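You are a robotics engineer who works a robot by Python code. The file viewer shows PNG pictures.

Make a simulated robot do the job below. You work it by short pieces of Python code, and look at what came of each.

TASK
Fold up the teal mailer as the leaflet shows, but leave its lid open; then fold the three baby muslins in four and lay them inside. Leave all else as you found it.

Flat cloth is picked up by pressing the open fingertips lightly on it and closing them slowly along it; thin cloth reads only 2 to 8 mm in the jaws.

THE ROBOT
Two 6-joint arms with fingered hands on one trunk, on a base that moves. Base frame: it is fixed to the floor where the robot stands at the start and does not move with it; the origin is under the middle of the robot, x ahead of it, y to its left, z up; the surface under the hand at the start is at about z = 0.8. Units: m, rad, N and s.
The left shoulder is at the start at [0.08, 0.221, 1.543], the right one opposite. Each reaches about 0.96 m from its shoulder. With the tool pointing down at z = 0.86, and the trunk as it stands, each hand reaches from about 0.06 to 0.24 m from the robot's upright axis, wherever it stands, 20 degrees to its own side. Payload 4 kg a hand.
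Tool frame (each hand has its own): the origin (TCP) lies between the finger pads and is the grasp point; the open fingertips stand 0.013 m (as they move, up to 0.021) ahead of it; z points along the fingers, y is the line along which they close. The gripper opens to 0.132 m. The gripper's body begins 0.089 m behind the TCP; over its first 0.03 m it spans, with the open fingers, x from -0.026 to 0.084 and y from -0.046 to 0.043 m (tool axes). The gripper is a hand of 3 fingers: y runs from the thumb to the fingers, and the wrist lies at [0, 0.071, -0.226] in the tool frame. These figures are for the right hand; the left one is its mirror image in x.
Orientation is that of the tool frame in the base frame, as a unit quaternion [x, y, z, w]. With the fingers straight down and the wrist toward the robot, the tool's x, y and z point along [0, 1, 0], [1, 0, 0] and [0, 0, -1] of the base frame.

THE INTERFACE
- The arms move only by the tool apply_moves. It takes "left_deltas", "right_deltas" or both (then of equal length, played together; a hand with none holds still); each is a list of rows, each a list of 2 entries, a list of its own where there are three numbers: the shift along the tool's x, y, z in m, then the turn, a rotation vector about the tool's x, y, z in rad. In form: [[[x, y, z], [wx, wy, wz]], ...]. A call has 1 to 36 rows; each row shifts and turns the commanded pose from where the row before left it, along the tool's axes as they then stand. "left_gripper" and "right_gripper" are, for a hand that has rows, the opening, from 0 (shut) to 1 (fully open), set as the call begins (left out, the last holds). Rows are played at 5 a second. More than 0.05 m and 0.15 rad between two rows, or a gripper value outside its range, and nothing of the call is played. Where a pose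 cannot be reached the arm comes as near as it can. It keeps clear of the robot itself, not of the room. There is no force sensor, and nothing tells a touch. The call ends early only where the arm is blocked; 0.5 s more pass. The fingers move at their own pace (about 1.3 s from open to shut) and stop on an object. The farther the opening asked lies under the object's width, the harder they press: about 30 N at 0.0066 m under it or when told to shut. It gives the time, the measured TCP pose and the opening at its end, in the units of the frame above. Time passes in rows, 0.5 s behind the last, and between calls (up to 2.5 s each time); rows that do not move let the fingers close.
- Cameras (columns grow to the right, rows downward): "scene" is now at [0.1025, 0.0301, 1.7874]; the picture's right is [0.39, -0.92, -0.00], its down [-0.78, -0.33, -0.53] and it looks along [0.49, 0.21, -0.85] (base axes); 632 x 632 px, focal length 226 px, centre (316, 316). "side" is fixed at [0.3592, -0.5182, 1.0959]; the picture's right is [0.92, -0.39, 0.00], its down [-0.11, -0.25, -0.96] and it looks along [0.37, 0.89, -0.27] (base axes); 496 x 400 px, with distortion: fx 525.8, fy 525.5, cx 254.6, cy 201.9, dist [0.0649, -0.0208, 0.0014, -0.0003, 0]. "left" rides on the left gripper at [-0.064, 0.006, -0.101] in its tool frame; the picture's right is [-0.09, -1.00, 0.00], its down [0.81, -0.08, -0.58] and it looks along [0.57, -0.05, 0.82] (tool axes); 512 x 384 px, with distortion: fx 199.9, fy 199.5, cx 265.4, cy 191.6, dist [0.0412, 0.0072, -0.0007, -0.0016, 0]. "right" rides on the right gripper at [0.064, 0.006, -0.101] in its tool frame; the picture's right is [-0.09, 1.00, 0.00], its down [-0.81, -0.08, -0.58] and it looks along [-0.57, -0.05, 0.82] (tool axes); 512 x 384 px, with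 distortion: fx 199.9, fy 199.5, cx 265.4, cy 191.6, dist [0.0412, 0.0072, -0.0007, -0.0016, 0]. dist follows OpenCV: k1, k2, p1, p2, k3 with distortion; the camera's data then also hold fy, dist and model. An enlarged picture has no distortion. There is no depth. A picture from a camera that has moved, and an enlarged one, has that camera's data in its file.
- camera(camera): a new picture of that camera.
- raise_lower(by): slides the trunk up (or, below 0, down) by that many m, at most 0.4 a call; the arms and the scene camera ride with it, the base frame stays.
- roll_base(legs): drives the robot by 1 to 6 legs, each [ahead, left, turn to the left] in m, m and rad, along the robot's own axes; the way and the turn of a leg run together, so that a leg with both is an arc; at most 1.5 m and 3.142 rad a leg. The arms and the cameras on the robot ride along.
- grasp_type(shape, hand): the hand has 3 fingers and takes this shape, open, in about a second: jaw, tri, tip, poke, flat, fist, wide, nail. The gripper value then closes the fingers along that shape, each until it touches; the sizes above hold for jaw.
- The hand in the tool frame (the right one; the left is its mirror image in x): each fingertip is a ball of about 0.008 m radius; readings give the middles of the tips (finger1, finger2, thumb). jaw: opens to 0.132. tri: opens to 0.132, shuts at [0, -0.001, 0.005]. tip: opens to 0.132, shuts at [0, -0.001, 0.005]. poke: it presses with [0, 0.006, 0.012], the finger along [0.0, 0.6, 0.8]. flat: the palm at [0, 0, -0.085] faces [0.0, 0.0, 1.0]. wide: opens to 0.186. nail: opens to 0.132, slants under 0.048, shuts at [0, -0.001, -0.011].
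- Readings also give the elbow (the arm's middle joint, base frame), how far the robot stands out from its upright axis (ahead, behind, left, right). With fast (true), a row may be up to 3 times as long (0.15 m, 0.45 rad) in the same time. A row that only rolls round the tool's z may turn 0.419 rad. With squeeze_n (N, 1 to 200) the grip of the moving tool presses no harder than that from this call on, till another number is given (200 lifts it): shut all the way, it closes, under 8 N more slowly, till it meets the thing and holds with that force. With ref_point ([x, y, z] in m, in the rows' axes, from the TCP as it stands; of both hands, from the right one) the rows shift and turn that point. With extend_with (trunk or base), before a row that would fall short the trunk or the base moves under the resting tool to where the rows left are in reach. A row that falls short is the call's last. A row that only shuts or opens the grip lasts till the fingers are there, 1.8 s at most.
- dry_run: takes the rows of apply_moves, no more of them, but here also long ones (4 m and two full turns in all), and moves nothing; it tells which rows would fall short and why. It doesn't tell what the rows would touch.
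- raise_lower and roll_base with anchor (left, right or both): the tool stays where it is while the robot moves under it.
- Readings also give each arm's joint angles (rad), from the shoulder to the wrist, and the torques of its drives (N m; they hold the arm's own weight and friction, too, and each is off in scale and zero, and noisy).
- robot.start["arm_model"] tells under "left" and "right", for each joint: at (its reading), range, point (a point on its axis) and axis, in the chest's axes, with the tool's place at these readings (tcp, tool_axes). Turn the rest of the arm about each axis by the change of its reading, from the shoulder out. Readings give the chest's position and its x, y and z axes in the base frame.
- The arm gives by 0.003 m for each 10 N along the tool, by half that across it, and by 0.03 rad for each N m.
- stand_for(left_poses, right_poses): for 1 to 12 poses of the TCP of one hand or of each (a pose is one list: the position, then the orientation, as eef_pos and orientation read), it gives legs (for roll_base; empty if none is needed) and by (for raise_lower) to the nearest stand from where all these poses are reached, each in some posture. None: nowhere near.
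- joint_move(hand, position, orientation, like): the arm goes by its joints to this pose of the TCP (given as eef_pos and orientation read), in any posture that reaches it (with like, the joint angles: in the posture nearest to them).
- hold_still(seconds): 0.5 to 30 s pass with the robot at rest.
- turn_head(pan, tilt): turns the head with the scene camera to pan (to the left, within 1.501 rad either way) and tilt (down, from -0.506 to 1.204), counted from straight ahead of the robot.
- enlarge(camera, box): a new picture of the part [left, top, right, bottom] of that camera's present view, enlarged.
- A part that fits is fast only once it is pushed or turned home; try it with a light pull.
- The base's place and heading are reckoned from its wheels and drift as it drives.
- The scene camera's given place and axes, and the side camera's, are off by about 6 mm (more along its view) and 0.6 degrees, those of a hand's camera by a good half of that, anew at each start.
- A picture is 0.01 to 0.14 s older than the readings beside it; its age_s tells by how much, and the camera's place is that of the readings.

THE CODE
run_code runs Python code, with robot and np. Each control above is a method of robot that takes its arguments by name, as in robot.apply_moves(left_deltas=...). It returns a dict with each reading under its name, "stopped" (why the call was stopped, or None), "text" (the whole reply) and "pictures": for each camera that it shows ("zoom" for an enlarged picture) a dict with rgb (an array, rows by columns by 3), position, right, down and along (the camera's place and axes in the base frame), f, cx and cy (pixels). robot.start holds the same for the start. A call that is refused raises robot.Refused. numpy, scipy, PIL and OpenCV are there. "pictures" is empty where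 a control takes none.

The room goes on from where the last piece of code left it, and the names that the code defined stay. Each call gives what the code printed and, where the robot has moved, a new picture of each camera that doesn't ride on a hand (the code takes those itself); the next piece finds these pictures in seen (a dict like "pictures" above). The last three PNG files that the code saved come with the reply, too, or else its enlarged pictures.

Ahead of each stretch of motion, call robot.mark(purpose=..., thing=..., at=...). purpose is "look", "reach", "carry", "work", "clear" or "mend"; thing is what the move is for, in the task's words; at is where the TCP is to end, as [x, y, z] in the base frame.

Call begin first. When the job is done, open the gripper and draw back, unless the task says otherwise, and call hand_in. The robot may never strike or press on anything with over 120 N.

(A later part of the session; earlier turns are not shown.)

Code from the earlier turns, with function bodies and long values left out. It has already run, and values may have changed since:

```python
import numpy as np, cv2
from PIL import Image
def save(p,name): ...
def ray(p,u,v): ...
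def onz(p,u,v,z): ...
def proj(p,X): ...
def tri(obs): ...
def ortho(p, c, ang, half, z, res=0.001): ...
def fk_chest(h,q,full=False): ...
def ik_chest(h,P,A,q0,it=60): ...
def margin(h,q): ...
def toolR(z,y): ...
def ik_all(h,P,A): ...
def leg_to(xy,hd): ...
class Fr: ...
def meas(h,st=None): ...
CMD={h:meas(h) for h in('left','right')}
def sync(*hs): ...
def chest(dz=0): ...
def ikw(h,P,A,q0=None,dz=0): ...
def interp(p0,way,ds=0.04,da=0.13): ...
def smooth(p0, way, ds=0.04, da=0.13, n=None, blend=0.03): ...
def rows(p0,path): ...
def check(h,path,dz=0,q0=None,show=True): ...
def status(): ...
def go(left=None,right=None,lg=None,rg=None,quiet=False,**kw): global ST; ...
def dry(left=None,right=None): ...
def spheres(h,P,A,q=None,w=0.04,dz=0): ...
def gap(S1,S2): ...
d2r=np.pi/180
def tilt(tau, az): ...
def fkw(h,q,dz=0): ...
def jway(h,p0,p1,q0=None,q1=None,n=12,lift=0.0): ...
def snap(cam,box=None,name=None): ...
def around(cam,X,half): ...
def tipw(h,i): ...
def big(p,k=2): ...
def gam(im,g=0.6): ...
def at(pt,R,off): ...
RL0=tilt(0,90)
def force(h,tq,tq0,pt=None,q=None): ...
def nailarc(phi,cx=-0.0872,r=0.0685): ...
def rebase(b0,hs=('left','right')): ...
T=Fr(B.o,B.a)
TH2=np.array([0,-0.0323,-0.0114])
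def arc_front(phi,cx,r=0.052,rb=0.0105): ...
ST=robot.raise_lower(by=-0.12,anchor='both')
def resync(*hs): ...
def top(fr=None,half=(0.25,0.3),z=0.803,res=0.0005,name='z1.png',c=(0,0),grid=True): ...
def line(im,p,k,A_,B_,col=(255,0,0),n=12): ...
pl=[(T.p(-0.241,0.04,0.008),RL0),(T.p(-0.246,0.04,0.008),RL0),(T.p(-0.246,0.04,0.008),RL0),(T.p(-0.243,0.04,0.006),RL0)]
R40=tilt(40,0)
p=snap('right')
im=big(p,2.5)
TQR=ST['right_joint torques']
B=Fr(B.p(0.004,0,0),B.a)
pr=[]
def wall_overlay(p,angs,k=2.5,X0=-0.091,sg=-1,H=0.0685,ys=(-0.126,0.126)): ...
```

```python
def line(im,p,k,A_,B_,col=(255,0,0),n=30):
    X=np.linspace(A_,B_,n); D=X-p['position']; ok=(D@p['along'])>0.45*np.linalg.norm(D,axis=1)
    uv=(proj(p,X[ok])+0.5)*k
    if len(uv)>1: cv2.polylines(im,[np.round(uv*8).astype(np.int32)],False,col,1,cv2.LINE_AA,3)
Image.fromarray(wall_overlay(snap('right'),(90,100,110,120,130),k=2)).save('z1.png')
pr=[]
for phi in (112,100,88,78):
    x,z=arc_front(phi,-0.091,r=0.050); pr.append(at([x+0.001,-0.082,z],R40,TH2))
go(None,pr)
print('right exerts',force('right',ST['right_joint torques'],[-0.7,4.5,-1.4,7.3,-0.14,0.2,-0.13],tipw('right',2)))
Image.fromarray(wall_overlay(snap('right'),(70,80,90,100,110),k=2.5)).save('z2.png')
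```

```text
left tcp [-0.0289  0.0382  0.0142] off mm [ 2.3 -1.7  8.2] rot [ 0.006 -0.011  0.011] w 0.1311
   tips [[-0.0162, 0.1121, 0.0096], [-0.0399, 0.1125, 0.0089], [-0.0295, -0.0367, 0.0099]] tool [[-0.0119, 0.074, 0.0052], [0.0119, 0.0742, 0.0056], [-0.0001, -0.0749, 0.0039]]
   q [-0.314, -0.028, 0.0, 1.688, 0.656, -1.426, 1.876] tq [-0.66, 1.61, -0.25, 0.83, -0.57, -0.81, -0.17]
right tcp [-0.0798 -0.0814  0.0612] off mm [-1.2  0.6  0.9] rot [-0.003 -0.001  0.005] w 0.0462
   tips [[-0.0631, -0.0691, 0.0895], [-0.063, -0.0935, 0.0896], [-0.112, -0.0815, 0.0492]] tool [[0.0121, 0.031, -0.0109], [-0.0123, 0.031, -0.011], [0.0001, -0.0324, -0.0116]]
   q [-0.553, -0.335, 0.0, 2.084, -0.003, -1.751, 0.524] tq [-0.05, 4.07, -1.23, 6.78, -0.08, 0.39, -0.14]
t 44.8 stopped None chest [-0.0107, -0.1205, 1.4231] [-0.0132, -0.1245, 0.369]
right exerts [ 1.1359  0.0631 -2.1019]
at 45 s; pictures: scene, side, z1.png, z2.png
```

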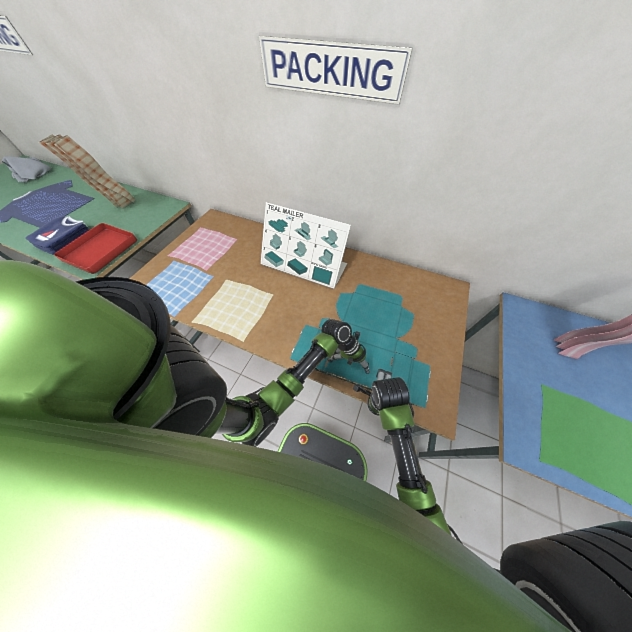

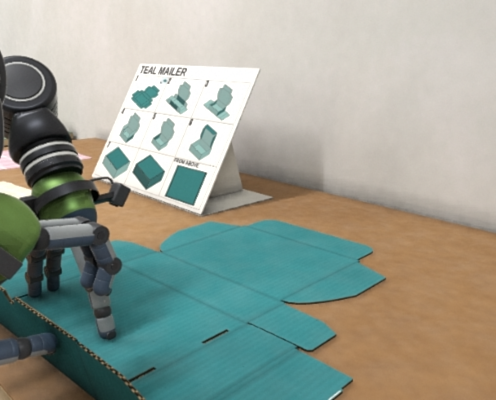

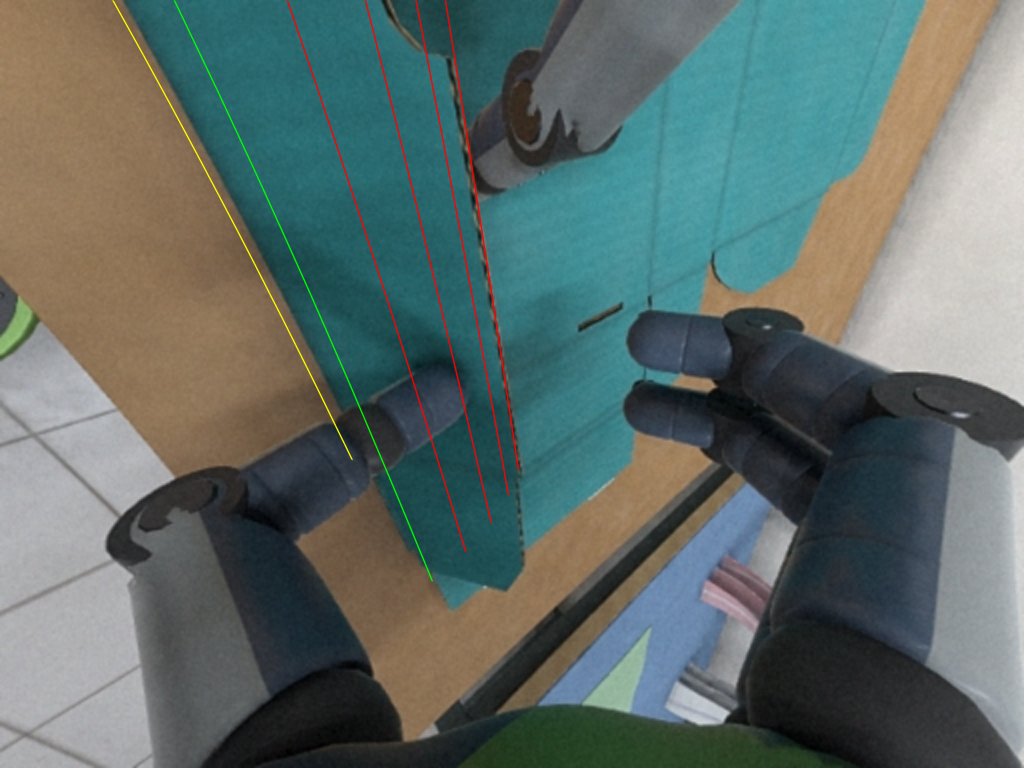

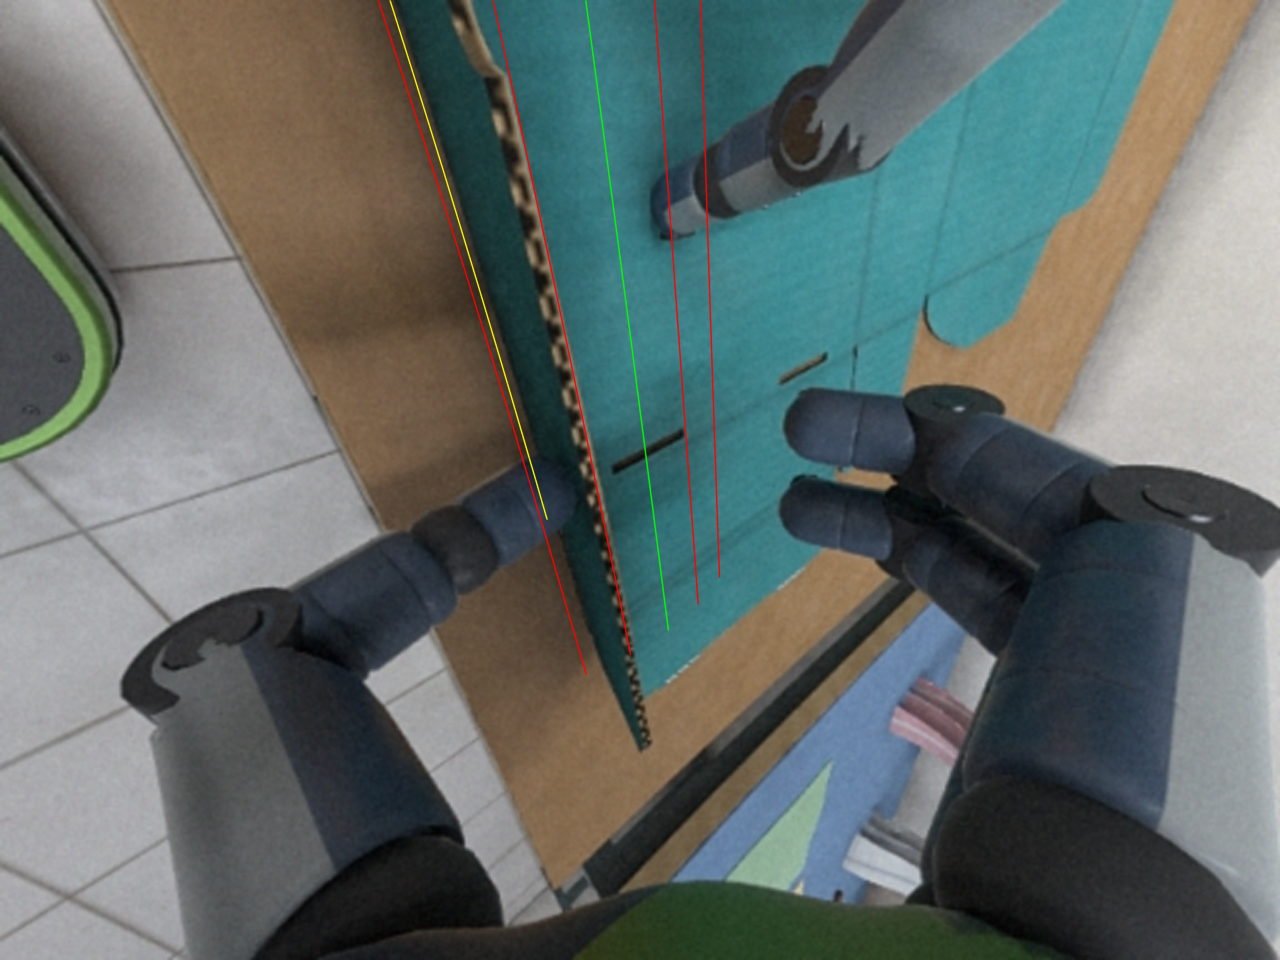

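```python
pr=[]
for phi in (70,60):
    x,z=arc_front(phi,-0.091,r=0.050); pr.append(at([x+0.001,-0.082,z],R40,TH2))
go(None,pr)
print('right exerts',force('right',ST['right_joint torques'],[-0.7,3.5,-1.4,7.3,-0.14,0.2,-0.13],tipw('right',2)))
Image.fromarray(wall_overlay(snap('right'),(60,70,80,90),k=2.5)).save('z2.png')
```

```text
left tcp [-0.0289  0.0384  0.0143] off mm [ 2.3 -1.5  8.3] rot [ 0.004 -0.011  0.011] w 0.1318
   tips [[-0.0162, 0.1123, 0.0095], [-0.04, 0.1127, 0.0089], [-0.0295, -0.0365, 0.0101]] tool [[-0.0119, 0.074, 0.0052], [0.0119, 0.0742, 0.0056], [-0.0001, -0.0749, 0.0039]]
   q [-0.314, -0.028, 0.0, 1.689, 0.656, -1.428, 1.876] tq [-0.75, 0.71, -0.04, 0.73, -0.36, -0.69, -0.31]
right tcp [-0.0929 -0.0814  0.0519] off mm [-0.9  0.6  0.3] rot [-0.004  0.001  0.005] w 0.0462
   tips [[-0.0762, -0.0691, 0.0801], [-0.0761, -0.0935, 0.0803], [-0.1252, -0.0815, 0.04]] tool [[0.0121, 0.031, -0.0109], [-0.0123, 0.031, -0.011], [0.0001, -0.0324, -0.0116]]
   q [-0.579, -0.368, 0.0, 2.08, -0.003, -1.714, 0.55] tq [-0.46, 2.23, -1.34, 7.3, -0.07, 0.25, -0.08]
t 45.8 stopped None chest [-0.0108, -0.1204, 1.4232] [-0.0132, -0.1245, 0.369]
right exerts [-0.4997 -0.3069 -0.1283]
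at 46 s; pictures: scene, side, z2.png
```

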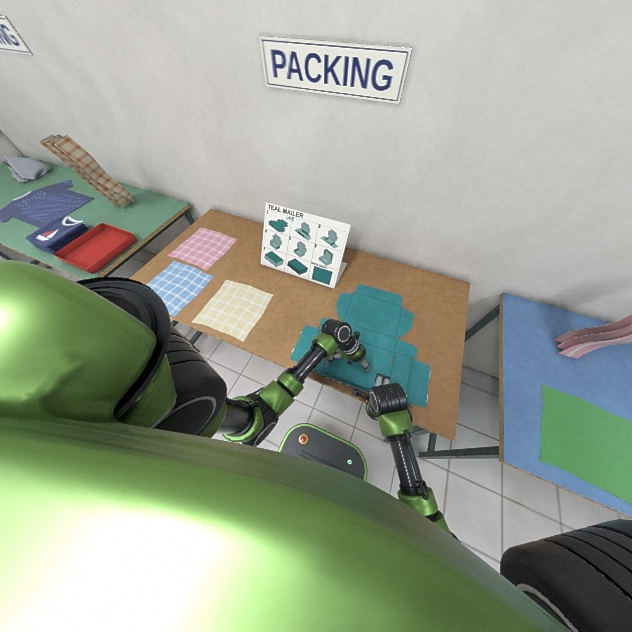

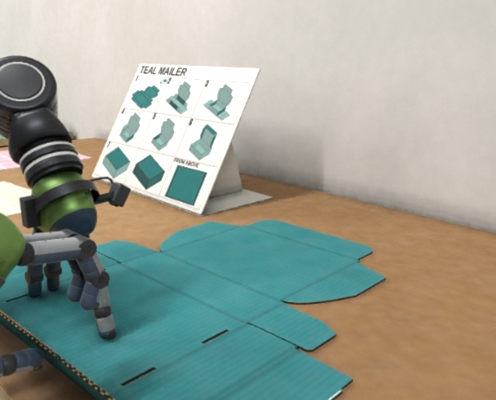

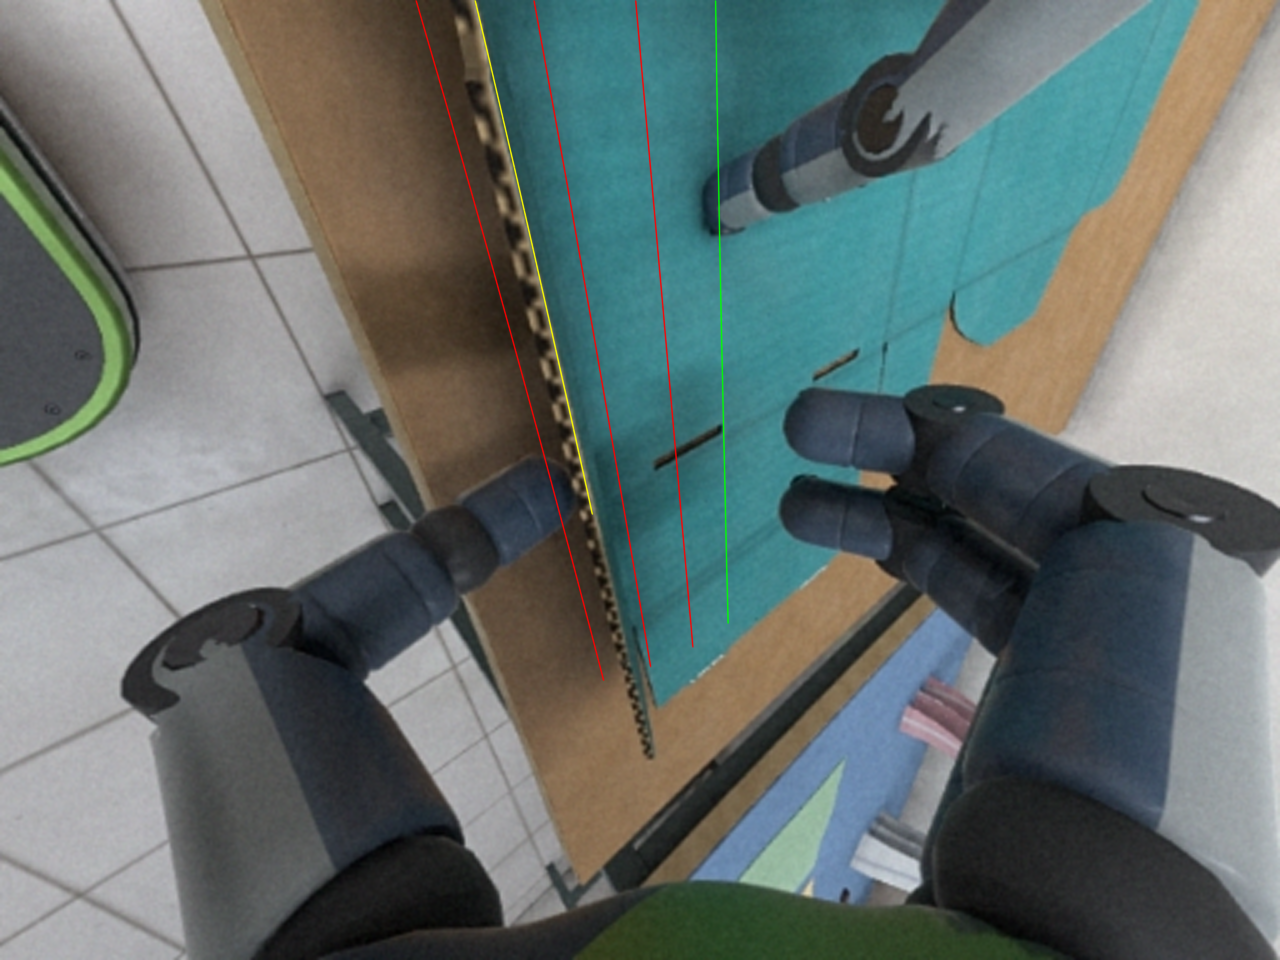

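```python
B=Fr(B.p(0.003,0,0),B.a)
RL0=CMD['left'][1]; c=B.inv(CMD['left'][0]); print(c)
pl=[(B.p(c[0]+0.002,c[1],0.013),RL0),(B.p(c[0]+0.006,c[1],0.021),RL0),(B.p(-0.008,0.04,0.025),RL0),(B.p(0.011,0.04,0.021),RL0),(B.p(0.014,0.04,0.013),RL0),(B.p(0.014,0.04,0.007),RL0)]
pr=[CMD['right']]*5
for phi in (68,82,96,110,122,134,143,150):
    x,z=arc_front(phi,-0.091,r=0.056-phi*0.00005); s_,c_=np.sin(phi*d2r),np.cos(phi*d2r)
    pr.append(at([x+0.001+0.002*s_,-0.082,z-0.001+0.001*c_],R40,TH2))
ql=check('left',pl); qr=check('right',pr)
print([round(float(gap(spheres('left',*pl[-1],ql[-1],0.132),spheres('right',*b,qb,0.046))),3) for b,qb in zip(pr,qr)])
robot.mark(purpose='work',thing='teal mailer: front wall',at=pr[-1][0].tolist())
go(pl,pr)
print('right exerts',force('right',ST['right_joint torques'],[-0.7,7.5,-1.4,7.3,-0.14,0.2,-0.13],tipw('right',2)))
Image.fromarray(wall_overlay(snap('right'),(130,140,150,160),k=2)).save('z1.png')
snap('side',[0,250,250,400],'z2.png');
```

```text
[-0.0342  0.0399  0.006 ]
left rows 6 err 0.0000 margin 0.53 jump 0.07 q end [-0.27  0.11  1.51  0.68 -1.43  1.81]
right rows 13 err 0.0000 margin 0.23 jump 0.03 q end [-0.45 -0.18  1.9   0.   -1.73  0.42]
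[0.08, 0.08, 0.08, 0.08, 0.08, 0.074, 0.066, 0.059, 0.052, 0.046, 0.04, 0.037, 0.035]
left tcp [0.016  0.0399 0.014 ] off mm [ 2.  -0.1  7. ] rot [-0.001 -0.012  0.011] w 0.1318
   tips [[0.0284, 0.1151, 0.0086], [0.0051, 0.1157, 0.0093], [0.0152, -0.0358, 0.0103]] tool [[-0.0115, 0.0754, 0.0055], [0.0118, 0.0757, 0.0045], [0.0001, -0.0757, 0.0037]]
   q [-0.271, 0.094, 0.0, 1.546, 0.668, -1.436, 1.827] tq [-2.46, 4.51, 0.13, 2.0, 0.11, -0.95, 0.05]
right tcp [-0.0235 -0.0816  0.0486] off mm [-3.4  0.4  3.6] rot [-0.003  0.01   0.007] w 0.0437
   tips [[-0.0066, -0.0693, 0.0767], [-0.0065, -0.0937, 0.0768], [-0.0539, -0.0823, 0.0416]] tool [[0.0121, 0.031, -0.0109], [-0.0123, 0.031, -0.011], [-0.0005, -0.0279, -0.0139]]
   q [-0.45, -0.188, 0.0, 1.927, 0.0, -1.747, 0.419] tq [-0.08, 8.38, -1.2, 5.23, -0.17, 1.59, -0.2]
t 49.0 stopped None chest [-0.0118, -0.1206, 1.4232] [-0.0132, -0.1245, 0.369]
right exerts [ 8.151   1.8453 -9.6283]
at 49 s; pictures: scene, side, z1.png, z2.png
```

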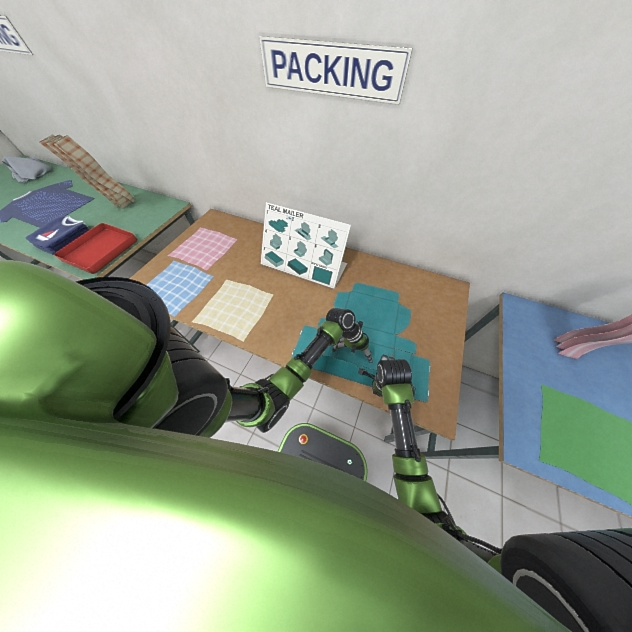

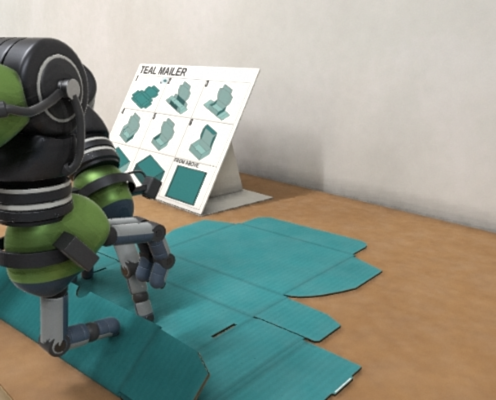

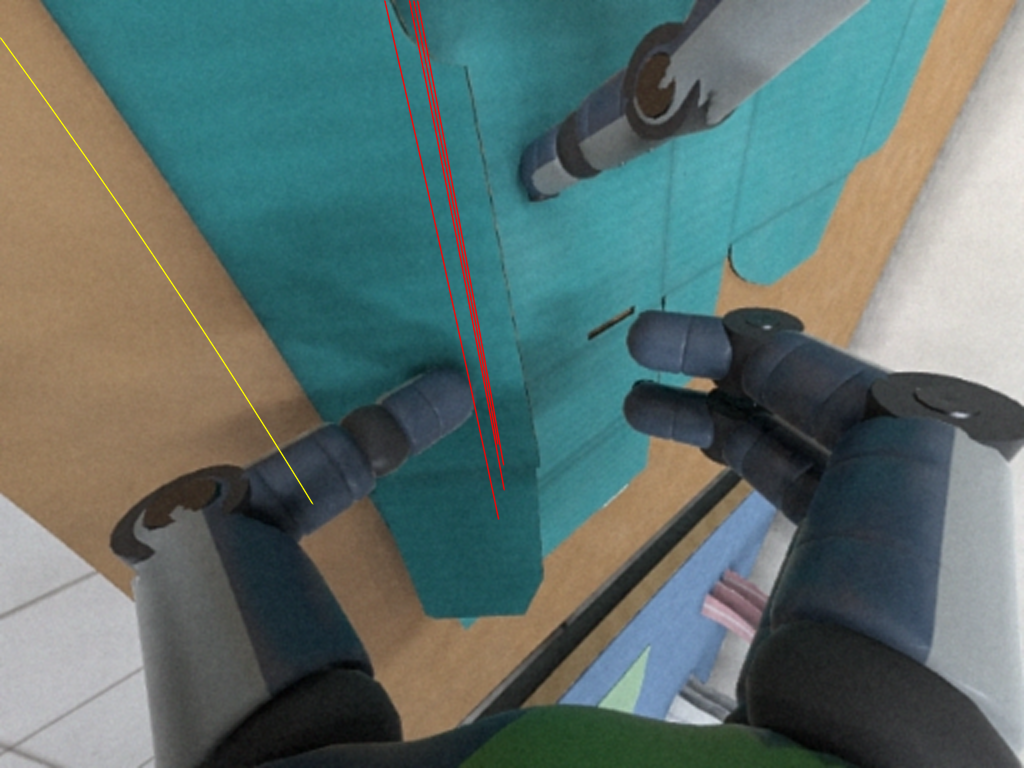

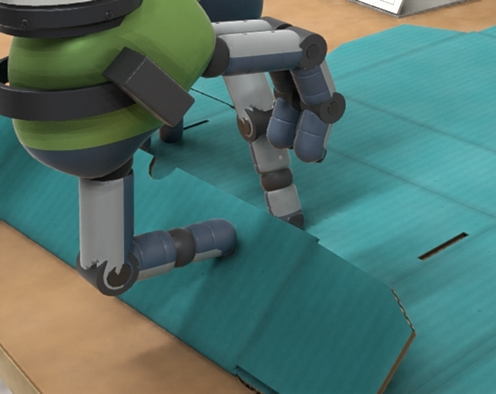

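```python
pd=snap('side',[100,280,230,400]); Image.fromarray(gam(big(pd,2),0.75)).save('z2.png')
pr_=snap('right',[140,120,380,330]); Image.fromarray(gam(big(pr_,2),0.7)).save('z1.png')
top(half=(0.2,0.3),name='z3.png');
```

```text
at 49 s; pictures: z2.png, z1.png, z3.png
```

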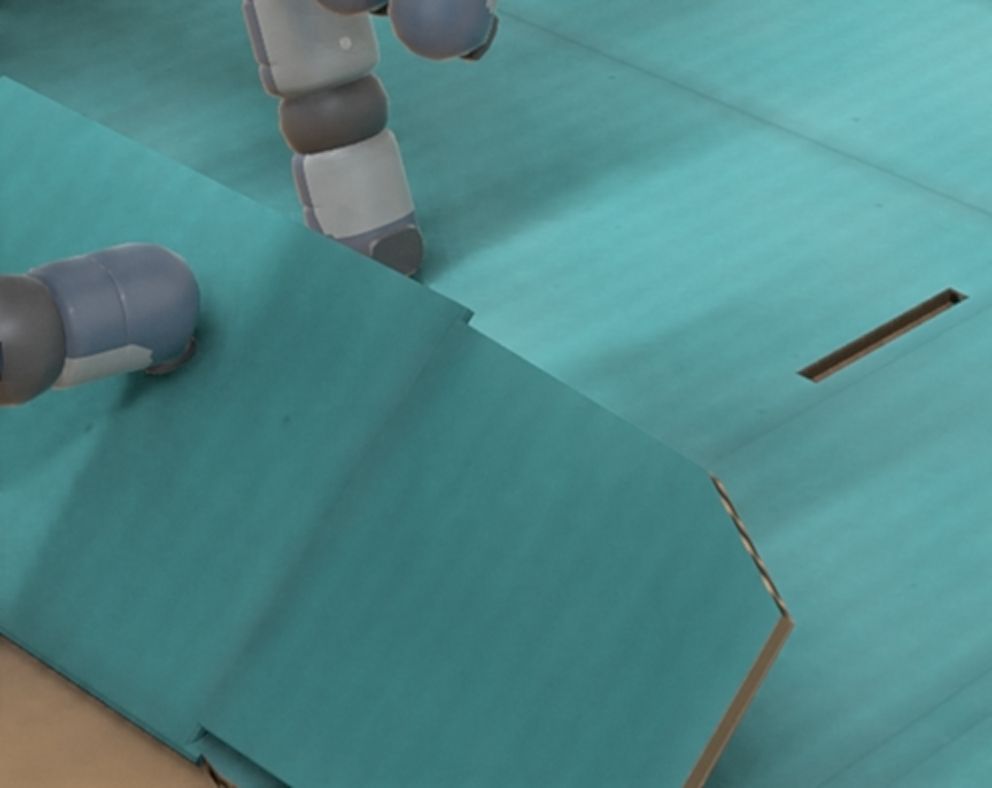

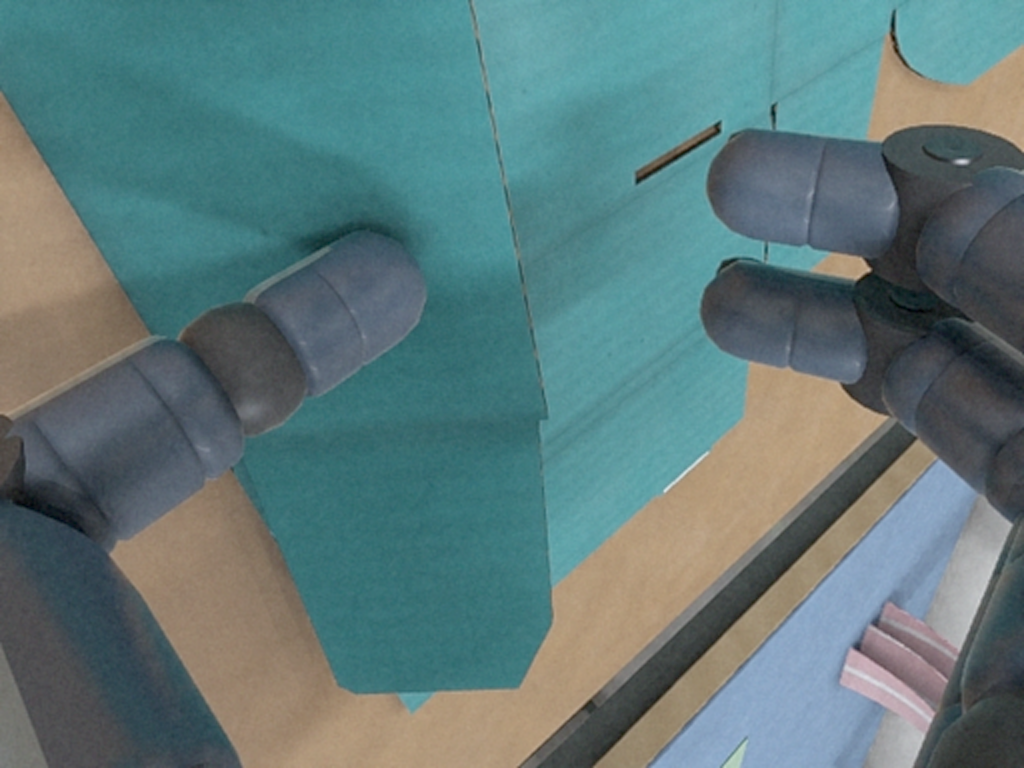

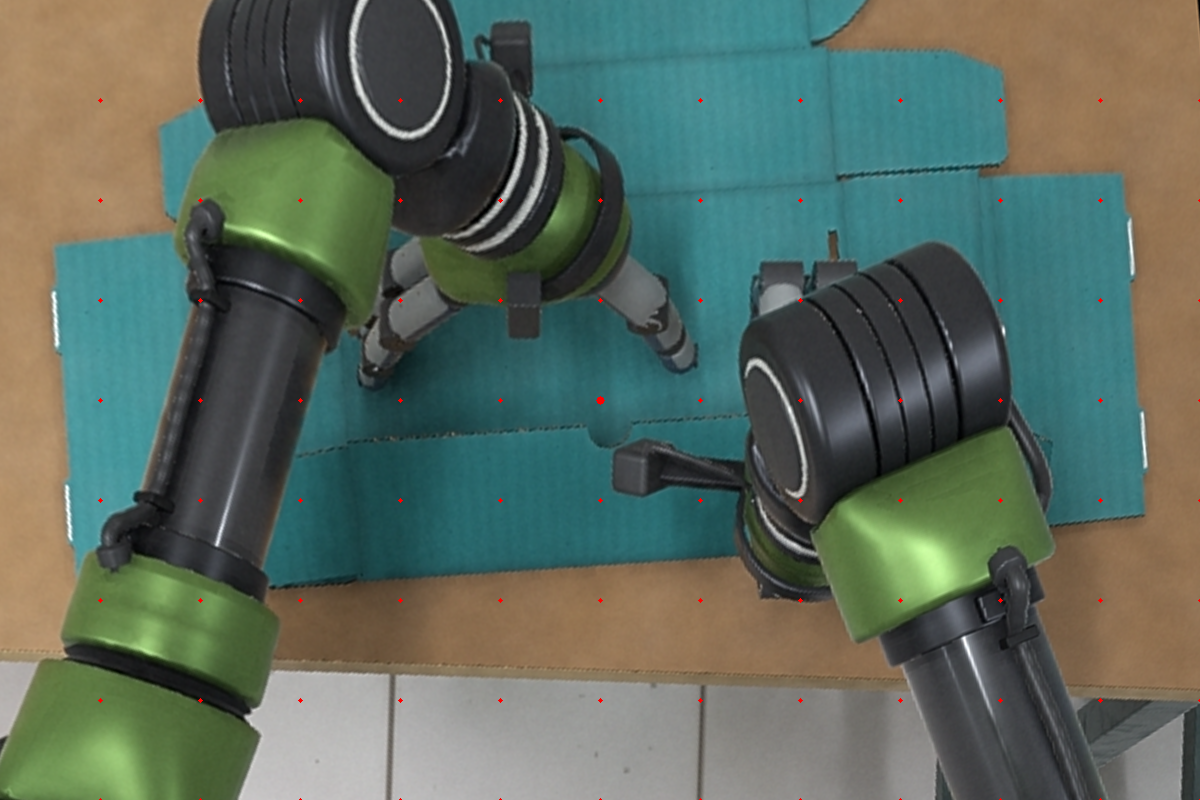

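```python
B=Fr(B.p(0.009,0.0,0),B.a+0.066)
X,e=tri([(pd,473/2,314/2),(pr_,547/2,418/2)]); print(B.inv(X),e)
X2,e=tri([(pd,965/2,297/2),(pr_,720/2,131/2)]); print('slot',B.inv(X2),e)
print(B.inv(onz(pd,200/2,760/2,0.8)), B.inv(onz(pr_,720/2,131/2,0.803)),B.inv(onz(pd,965/2,297/2,0.803)))
x=B.inv(X); print(np.degrees(np.arctan2(x[2]-0.0015,-(x[0]+0.091))),np.hypot(x[2]-0.0015,x[0]+0.091))
print(B.inv(tipw('right',2)))
```

```text
[-0.0417 -0.121   0.0477] [4.729107026905041, 3.2793563231615543]
slot [ 0.0636 -0.118   0.0051] [3.2841643530904645, 1.8632642785722406]
[-0.0921 -0.1197  0.    ] [ 0.068  -0.1206  0.003 ] [ 0.0645 -0.1165  0.003 ]
136.81349194119696 0.06757533608339555
[-0.0682 -0.078   0.0416]
at 49 s; pictures: none, as the robot has not moved
```

```python
p=snap('side',[90,335,172,400]); Image.fromarray(gam(big(p,2),0.6)).save('z1.png')
p=snap('left'); Image.fromarray(gam(big(p,2),0.7)).save('z2.png')
p=snap('scene',around('scene',B.p(-0.09,0.15,0.01),28)); Image.fromarray(gam(big(p,1.5),0.7)).save('z3.png')
```

```text
at 49 s; pictures: z1.png, z2.png, z3.png
```

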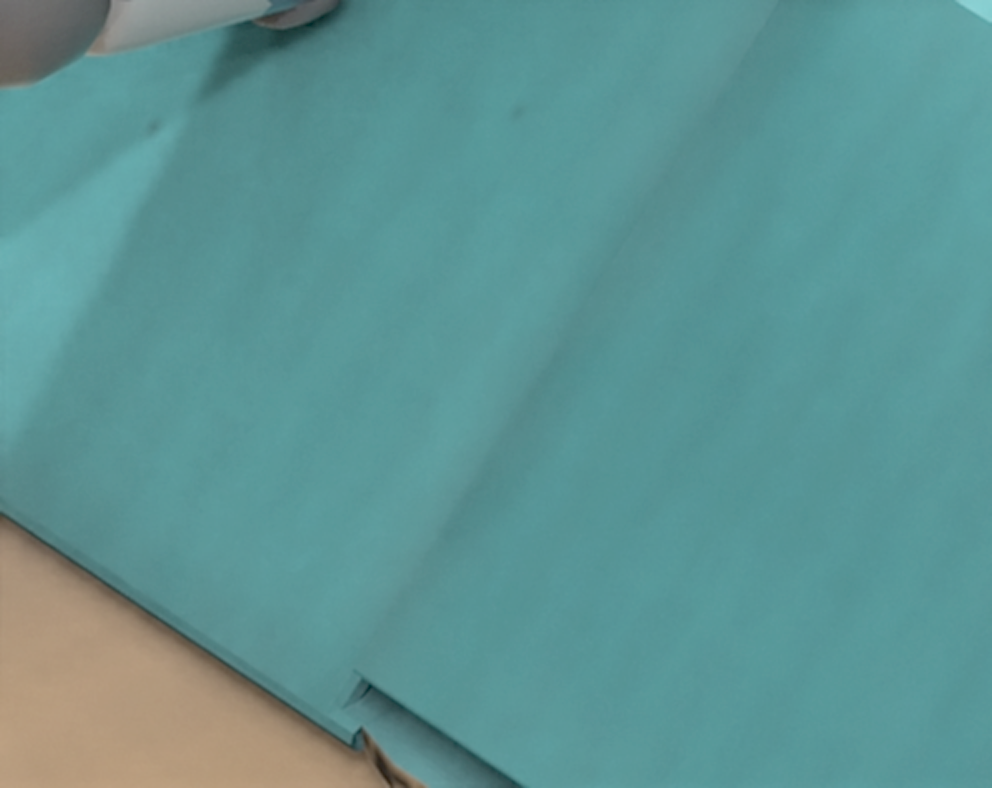

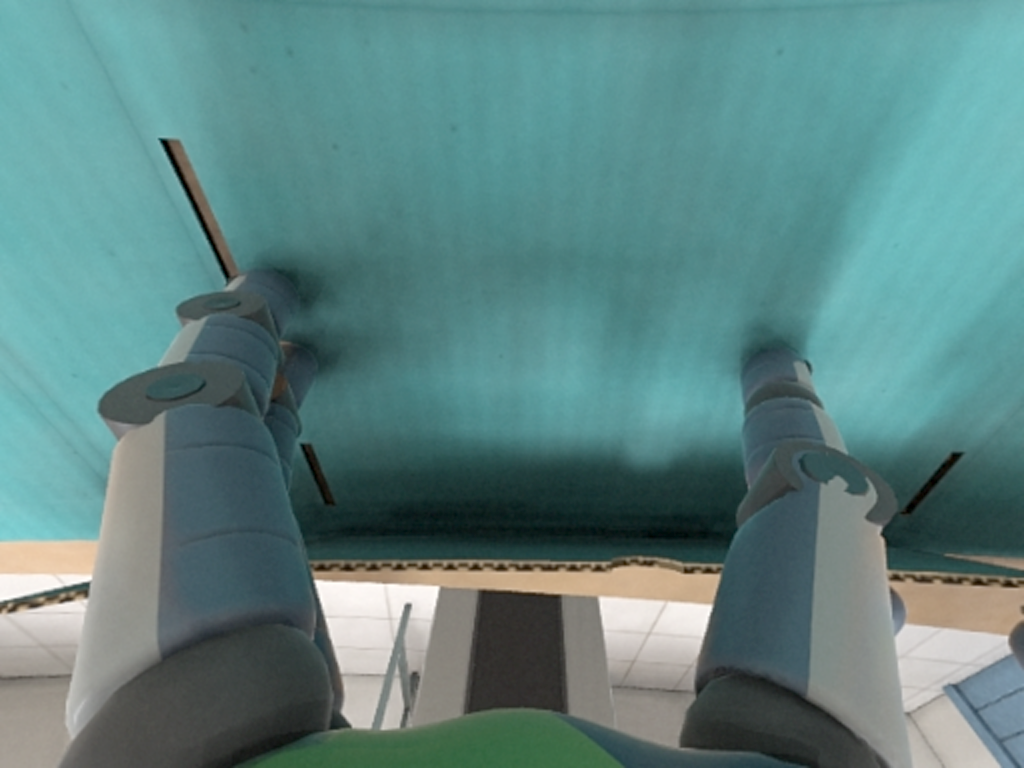

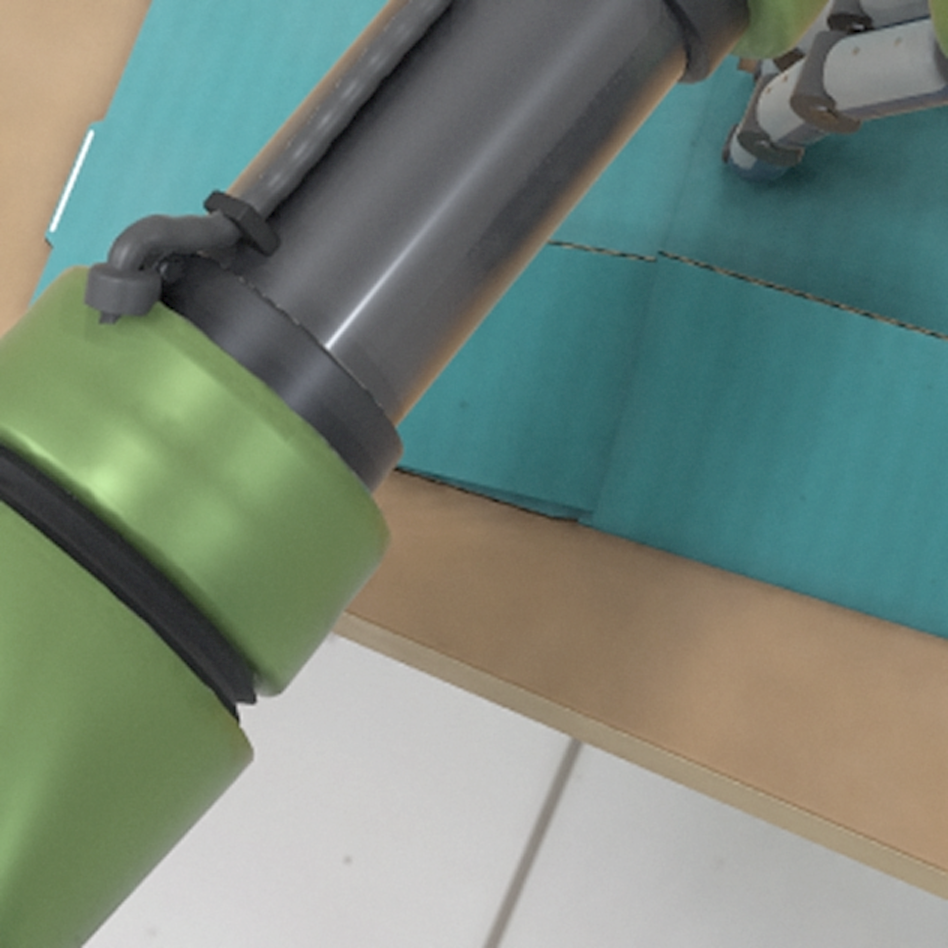

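```python
P,A=CMD['left']; pl=[(P-[0,0,0.002],A),(P-[0,0,0.004],A)]
R40=CMD['right'][1]; c=B.inv(CMD['right'][0]+R40@TH2); print(c)
pr=[CMD['right']]+[at(c+np.array([0.0075,0,-0.0065])*t,R40,TH2) for t in (0.33,0.66,1)]
robot.mark(purpose='work',thing='teal mailer: front wall',at=pr[-1][0].tolist())
go(pl,pr)
print('right exerts',force('right',ST['right_joint torques'],[-0.7,8.2,-1.4,7.2,-0.14,0.2,-0.13],tipw('right',2)))
pd=snap('side',[100,280,230,400]); Image.fromarray(gam(big(pd,2),0.75)).save('z2.png')
pr_=snap('right',[140,120,380,330]); Image.fromarray(gam(big(pr_,2),0.7)).save('z1.png')
```

```text
[-0.0665 -0.0778  0.033 ]
left tcp [0.0094 0.039  0.0138] off mm [ 1.7 -0.6 10.8] rot [ 0.002 -0.015  0.008] w 0.1321
   tips [[0.0268, 0.1133, 0.0087], [0.0032, 0.1151, 0.0086], [0.0034, -0.0364, 0.0099]] tool [[-0.0115, 0.0754, 0.0055], [0.0122, 0.0754, 0.0053], [0.0001, -0.0757, 0.0037]]
   q [-0.272, 0.096, 0.0, 1.541, 0.665, -1.433, 1.824] tq [-2.17, 1.29, -0.27, 0.32, 0.35, -1.13, 0.05]
right tcp [-0.033  -0.0792  0.047 ] off mm [-6.   0.7  8.5] rot [-0.001  0.015  0.009] w 0.0456
   tips [[-0.0152, -0.0681, 0.075], [-0.0166, -0.0924, 0.0751], [-0.0638, -0.0773, 0.0382]] tool [[0.0121, 0.031, -0.0109], [-0.0123, 0.031, -0.011], [0.0002, -0.0295, -0.0127]]
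   q [-0.438, -0.169, 0.0, 1.904, 0.007, -1.754, 0.407] tq [-0.17, 6.92, -1.18, 1.41, 0.19, 2.04, -0.33]
t 50.5 stopped None chest [-0.0139, -0.1213, 1.4233] [-0.0133, -0.1245, 0.369]
right exerts [ 12.4148   3.0944 -21.6247]
at 50 s; pictures: scene, side, z2.png, z1.png
```

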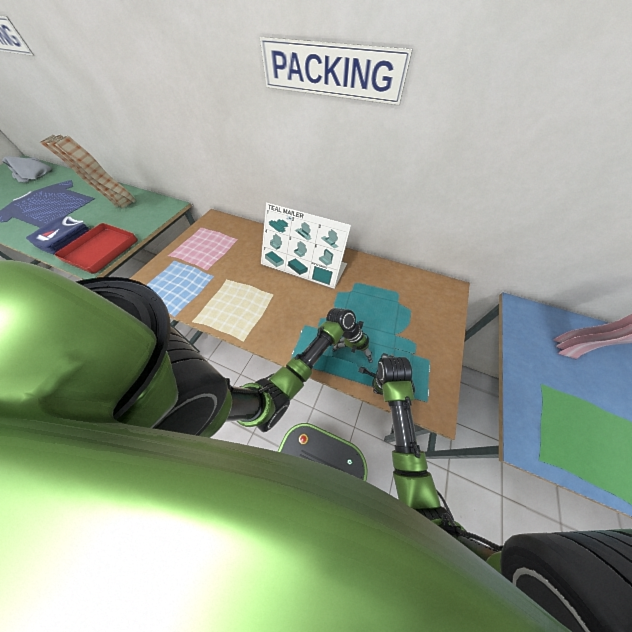

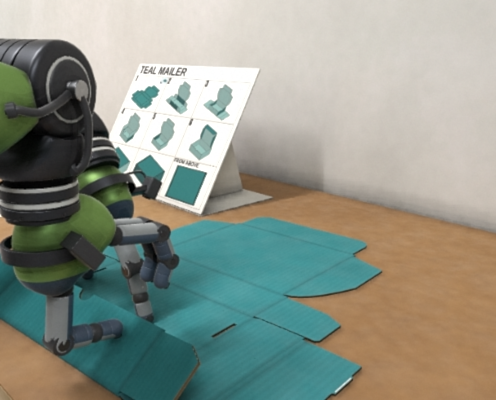

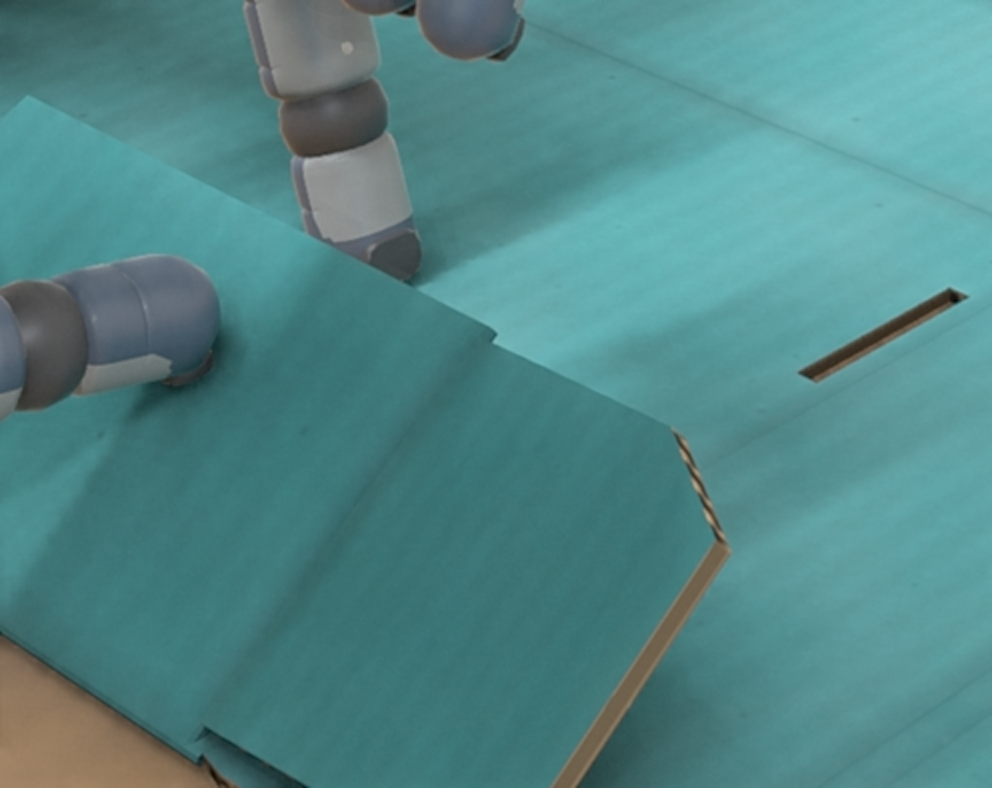

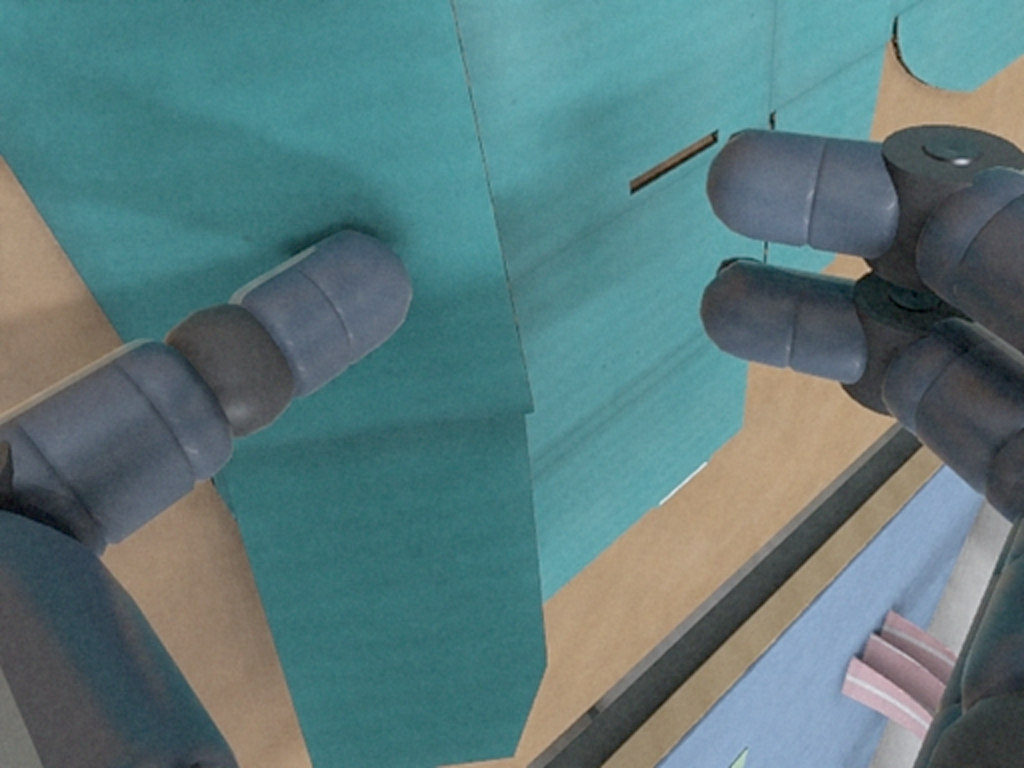

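```python
X,e=tri([(pd,497/2,333/2),(pr_,533/2,411/2)]); x=B.inv(X); print(x,np.degrees(np.arctan2(x[2]-0.0015,-(x[0]+0.091))))
pr=[]
for phi in (135,120,105,90,78,66):
    x,z=arc_front(phi,-0.091,r=0.05); pr.append(at([x+0.001,-0.078,z],R40,TH2))
P,A=CMD['left']; pl=[(P,A)]*2+[(P+[0,0,0.003],A),(P+[0,0,0.006],A)]
go(pl,pr)
Image.fromarray(wall_overlay(snap('right'),(60,70,80,90),k=2.5)).save('z2.png')
```

```text
[-0.0375 -0.1209  0.0428] 142.30838117633513
left tcp [0.0091 0.0396 0.0151] off mm [1.5 0.  6.1] rot [ 0.004 -0.009  0.002] w 0.1318
   tips [[0.0276, 0.1106, 0.0098], [0.0037, 0.1138, 0.0092], [0.0025, -0.034, 0.0101]] tool [[-0.0124, 0.0723, 0.0057], [0.0117, 0.0735, 0.0061], [0.0004, -0.0739, 0.0047]]
   q [-0.272, 0.093, 0.0, 1.553, 0.667, -1.447, 1.829] tq [-1.55, 5.85, -0.04, 2.6, 0.12, -0.42, -0.12]
right tcp [-0.0884 -0.0797  0.0556] off mm [-0.4  0.4  0.7] rot [-0.002 -0.002 -0.001] w 0.0465
   tips [[-0.0709, -0.0687, 0.0839], [-0.0726, -0.0931, 0.084], [-0.1214, -0.0779, 0.0434]] tool [[0.0121, 0.031, -0.0109], [-0.0123, 0.031, -0.011], [-0.0003, -0.0331, -0.012]]
   q [-0.524, -0.323, 0.0, 2.058, -0.003, -1.733, 0.499] tq [-0.38, 3.83, -1.36, 6.73, -0.05, 0.15, -0.13]
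t 52.5 stopped None chest [-0.0103, -0.1199, 1.4231] [-0.0132, -0.1245, 0.369]
at 52 s; pictures: scene, side, z2.png
```

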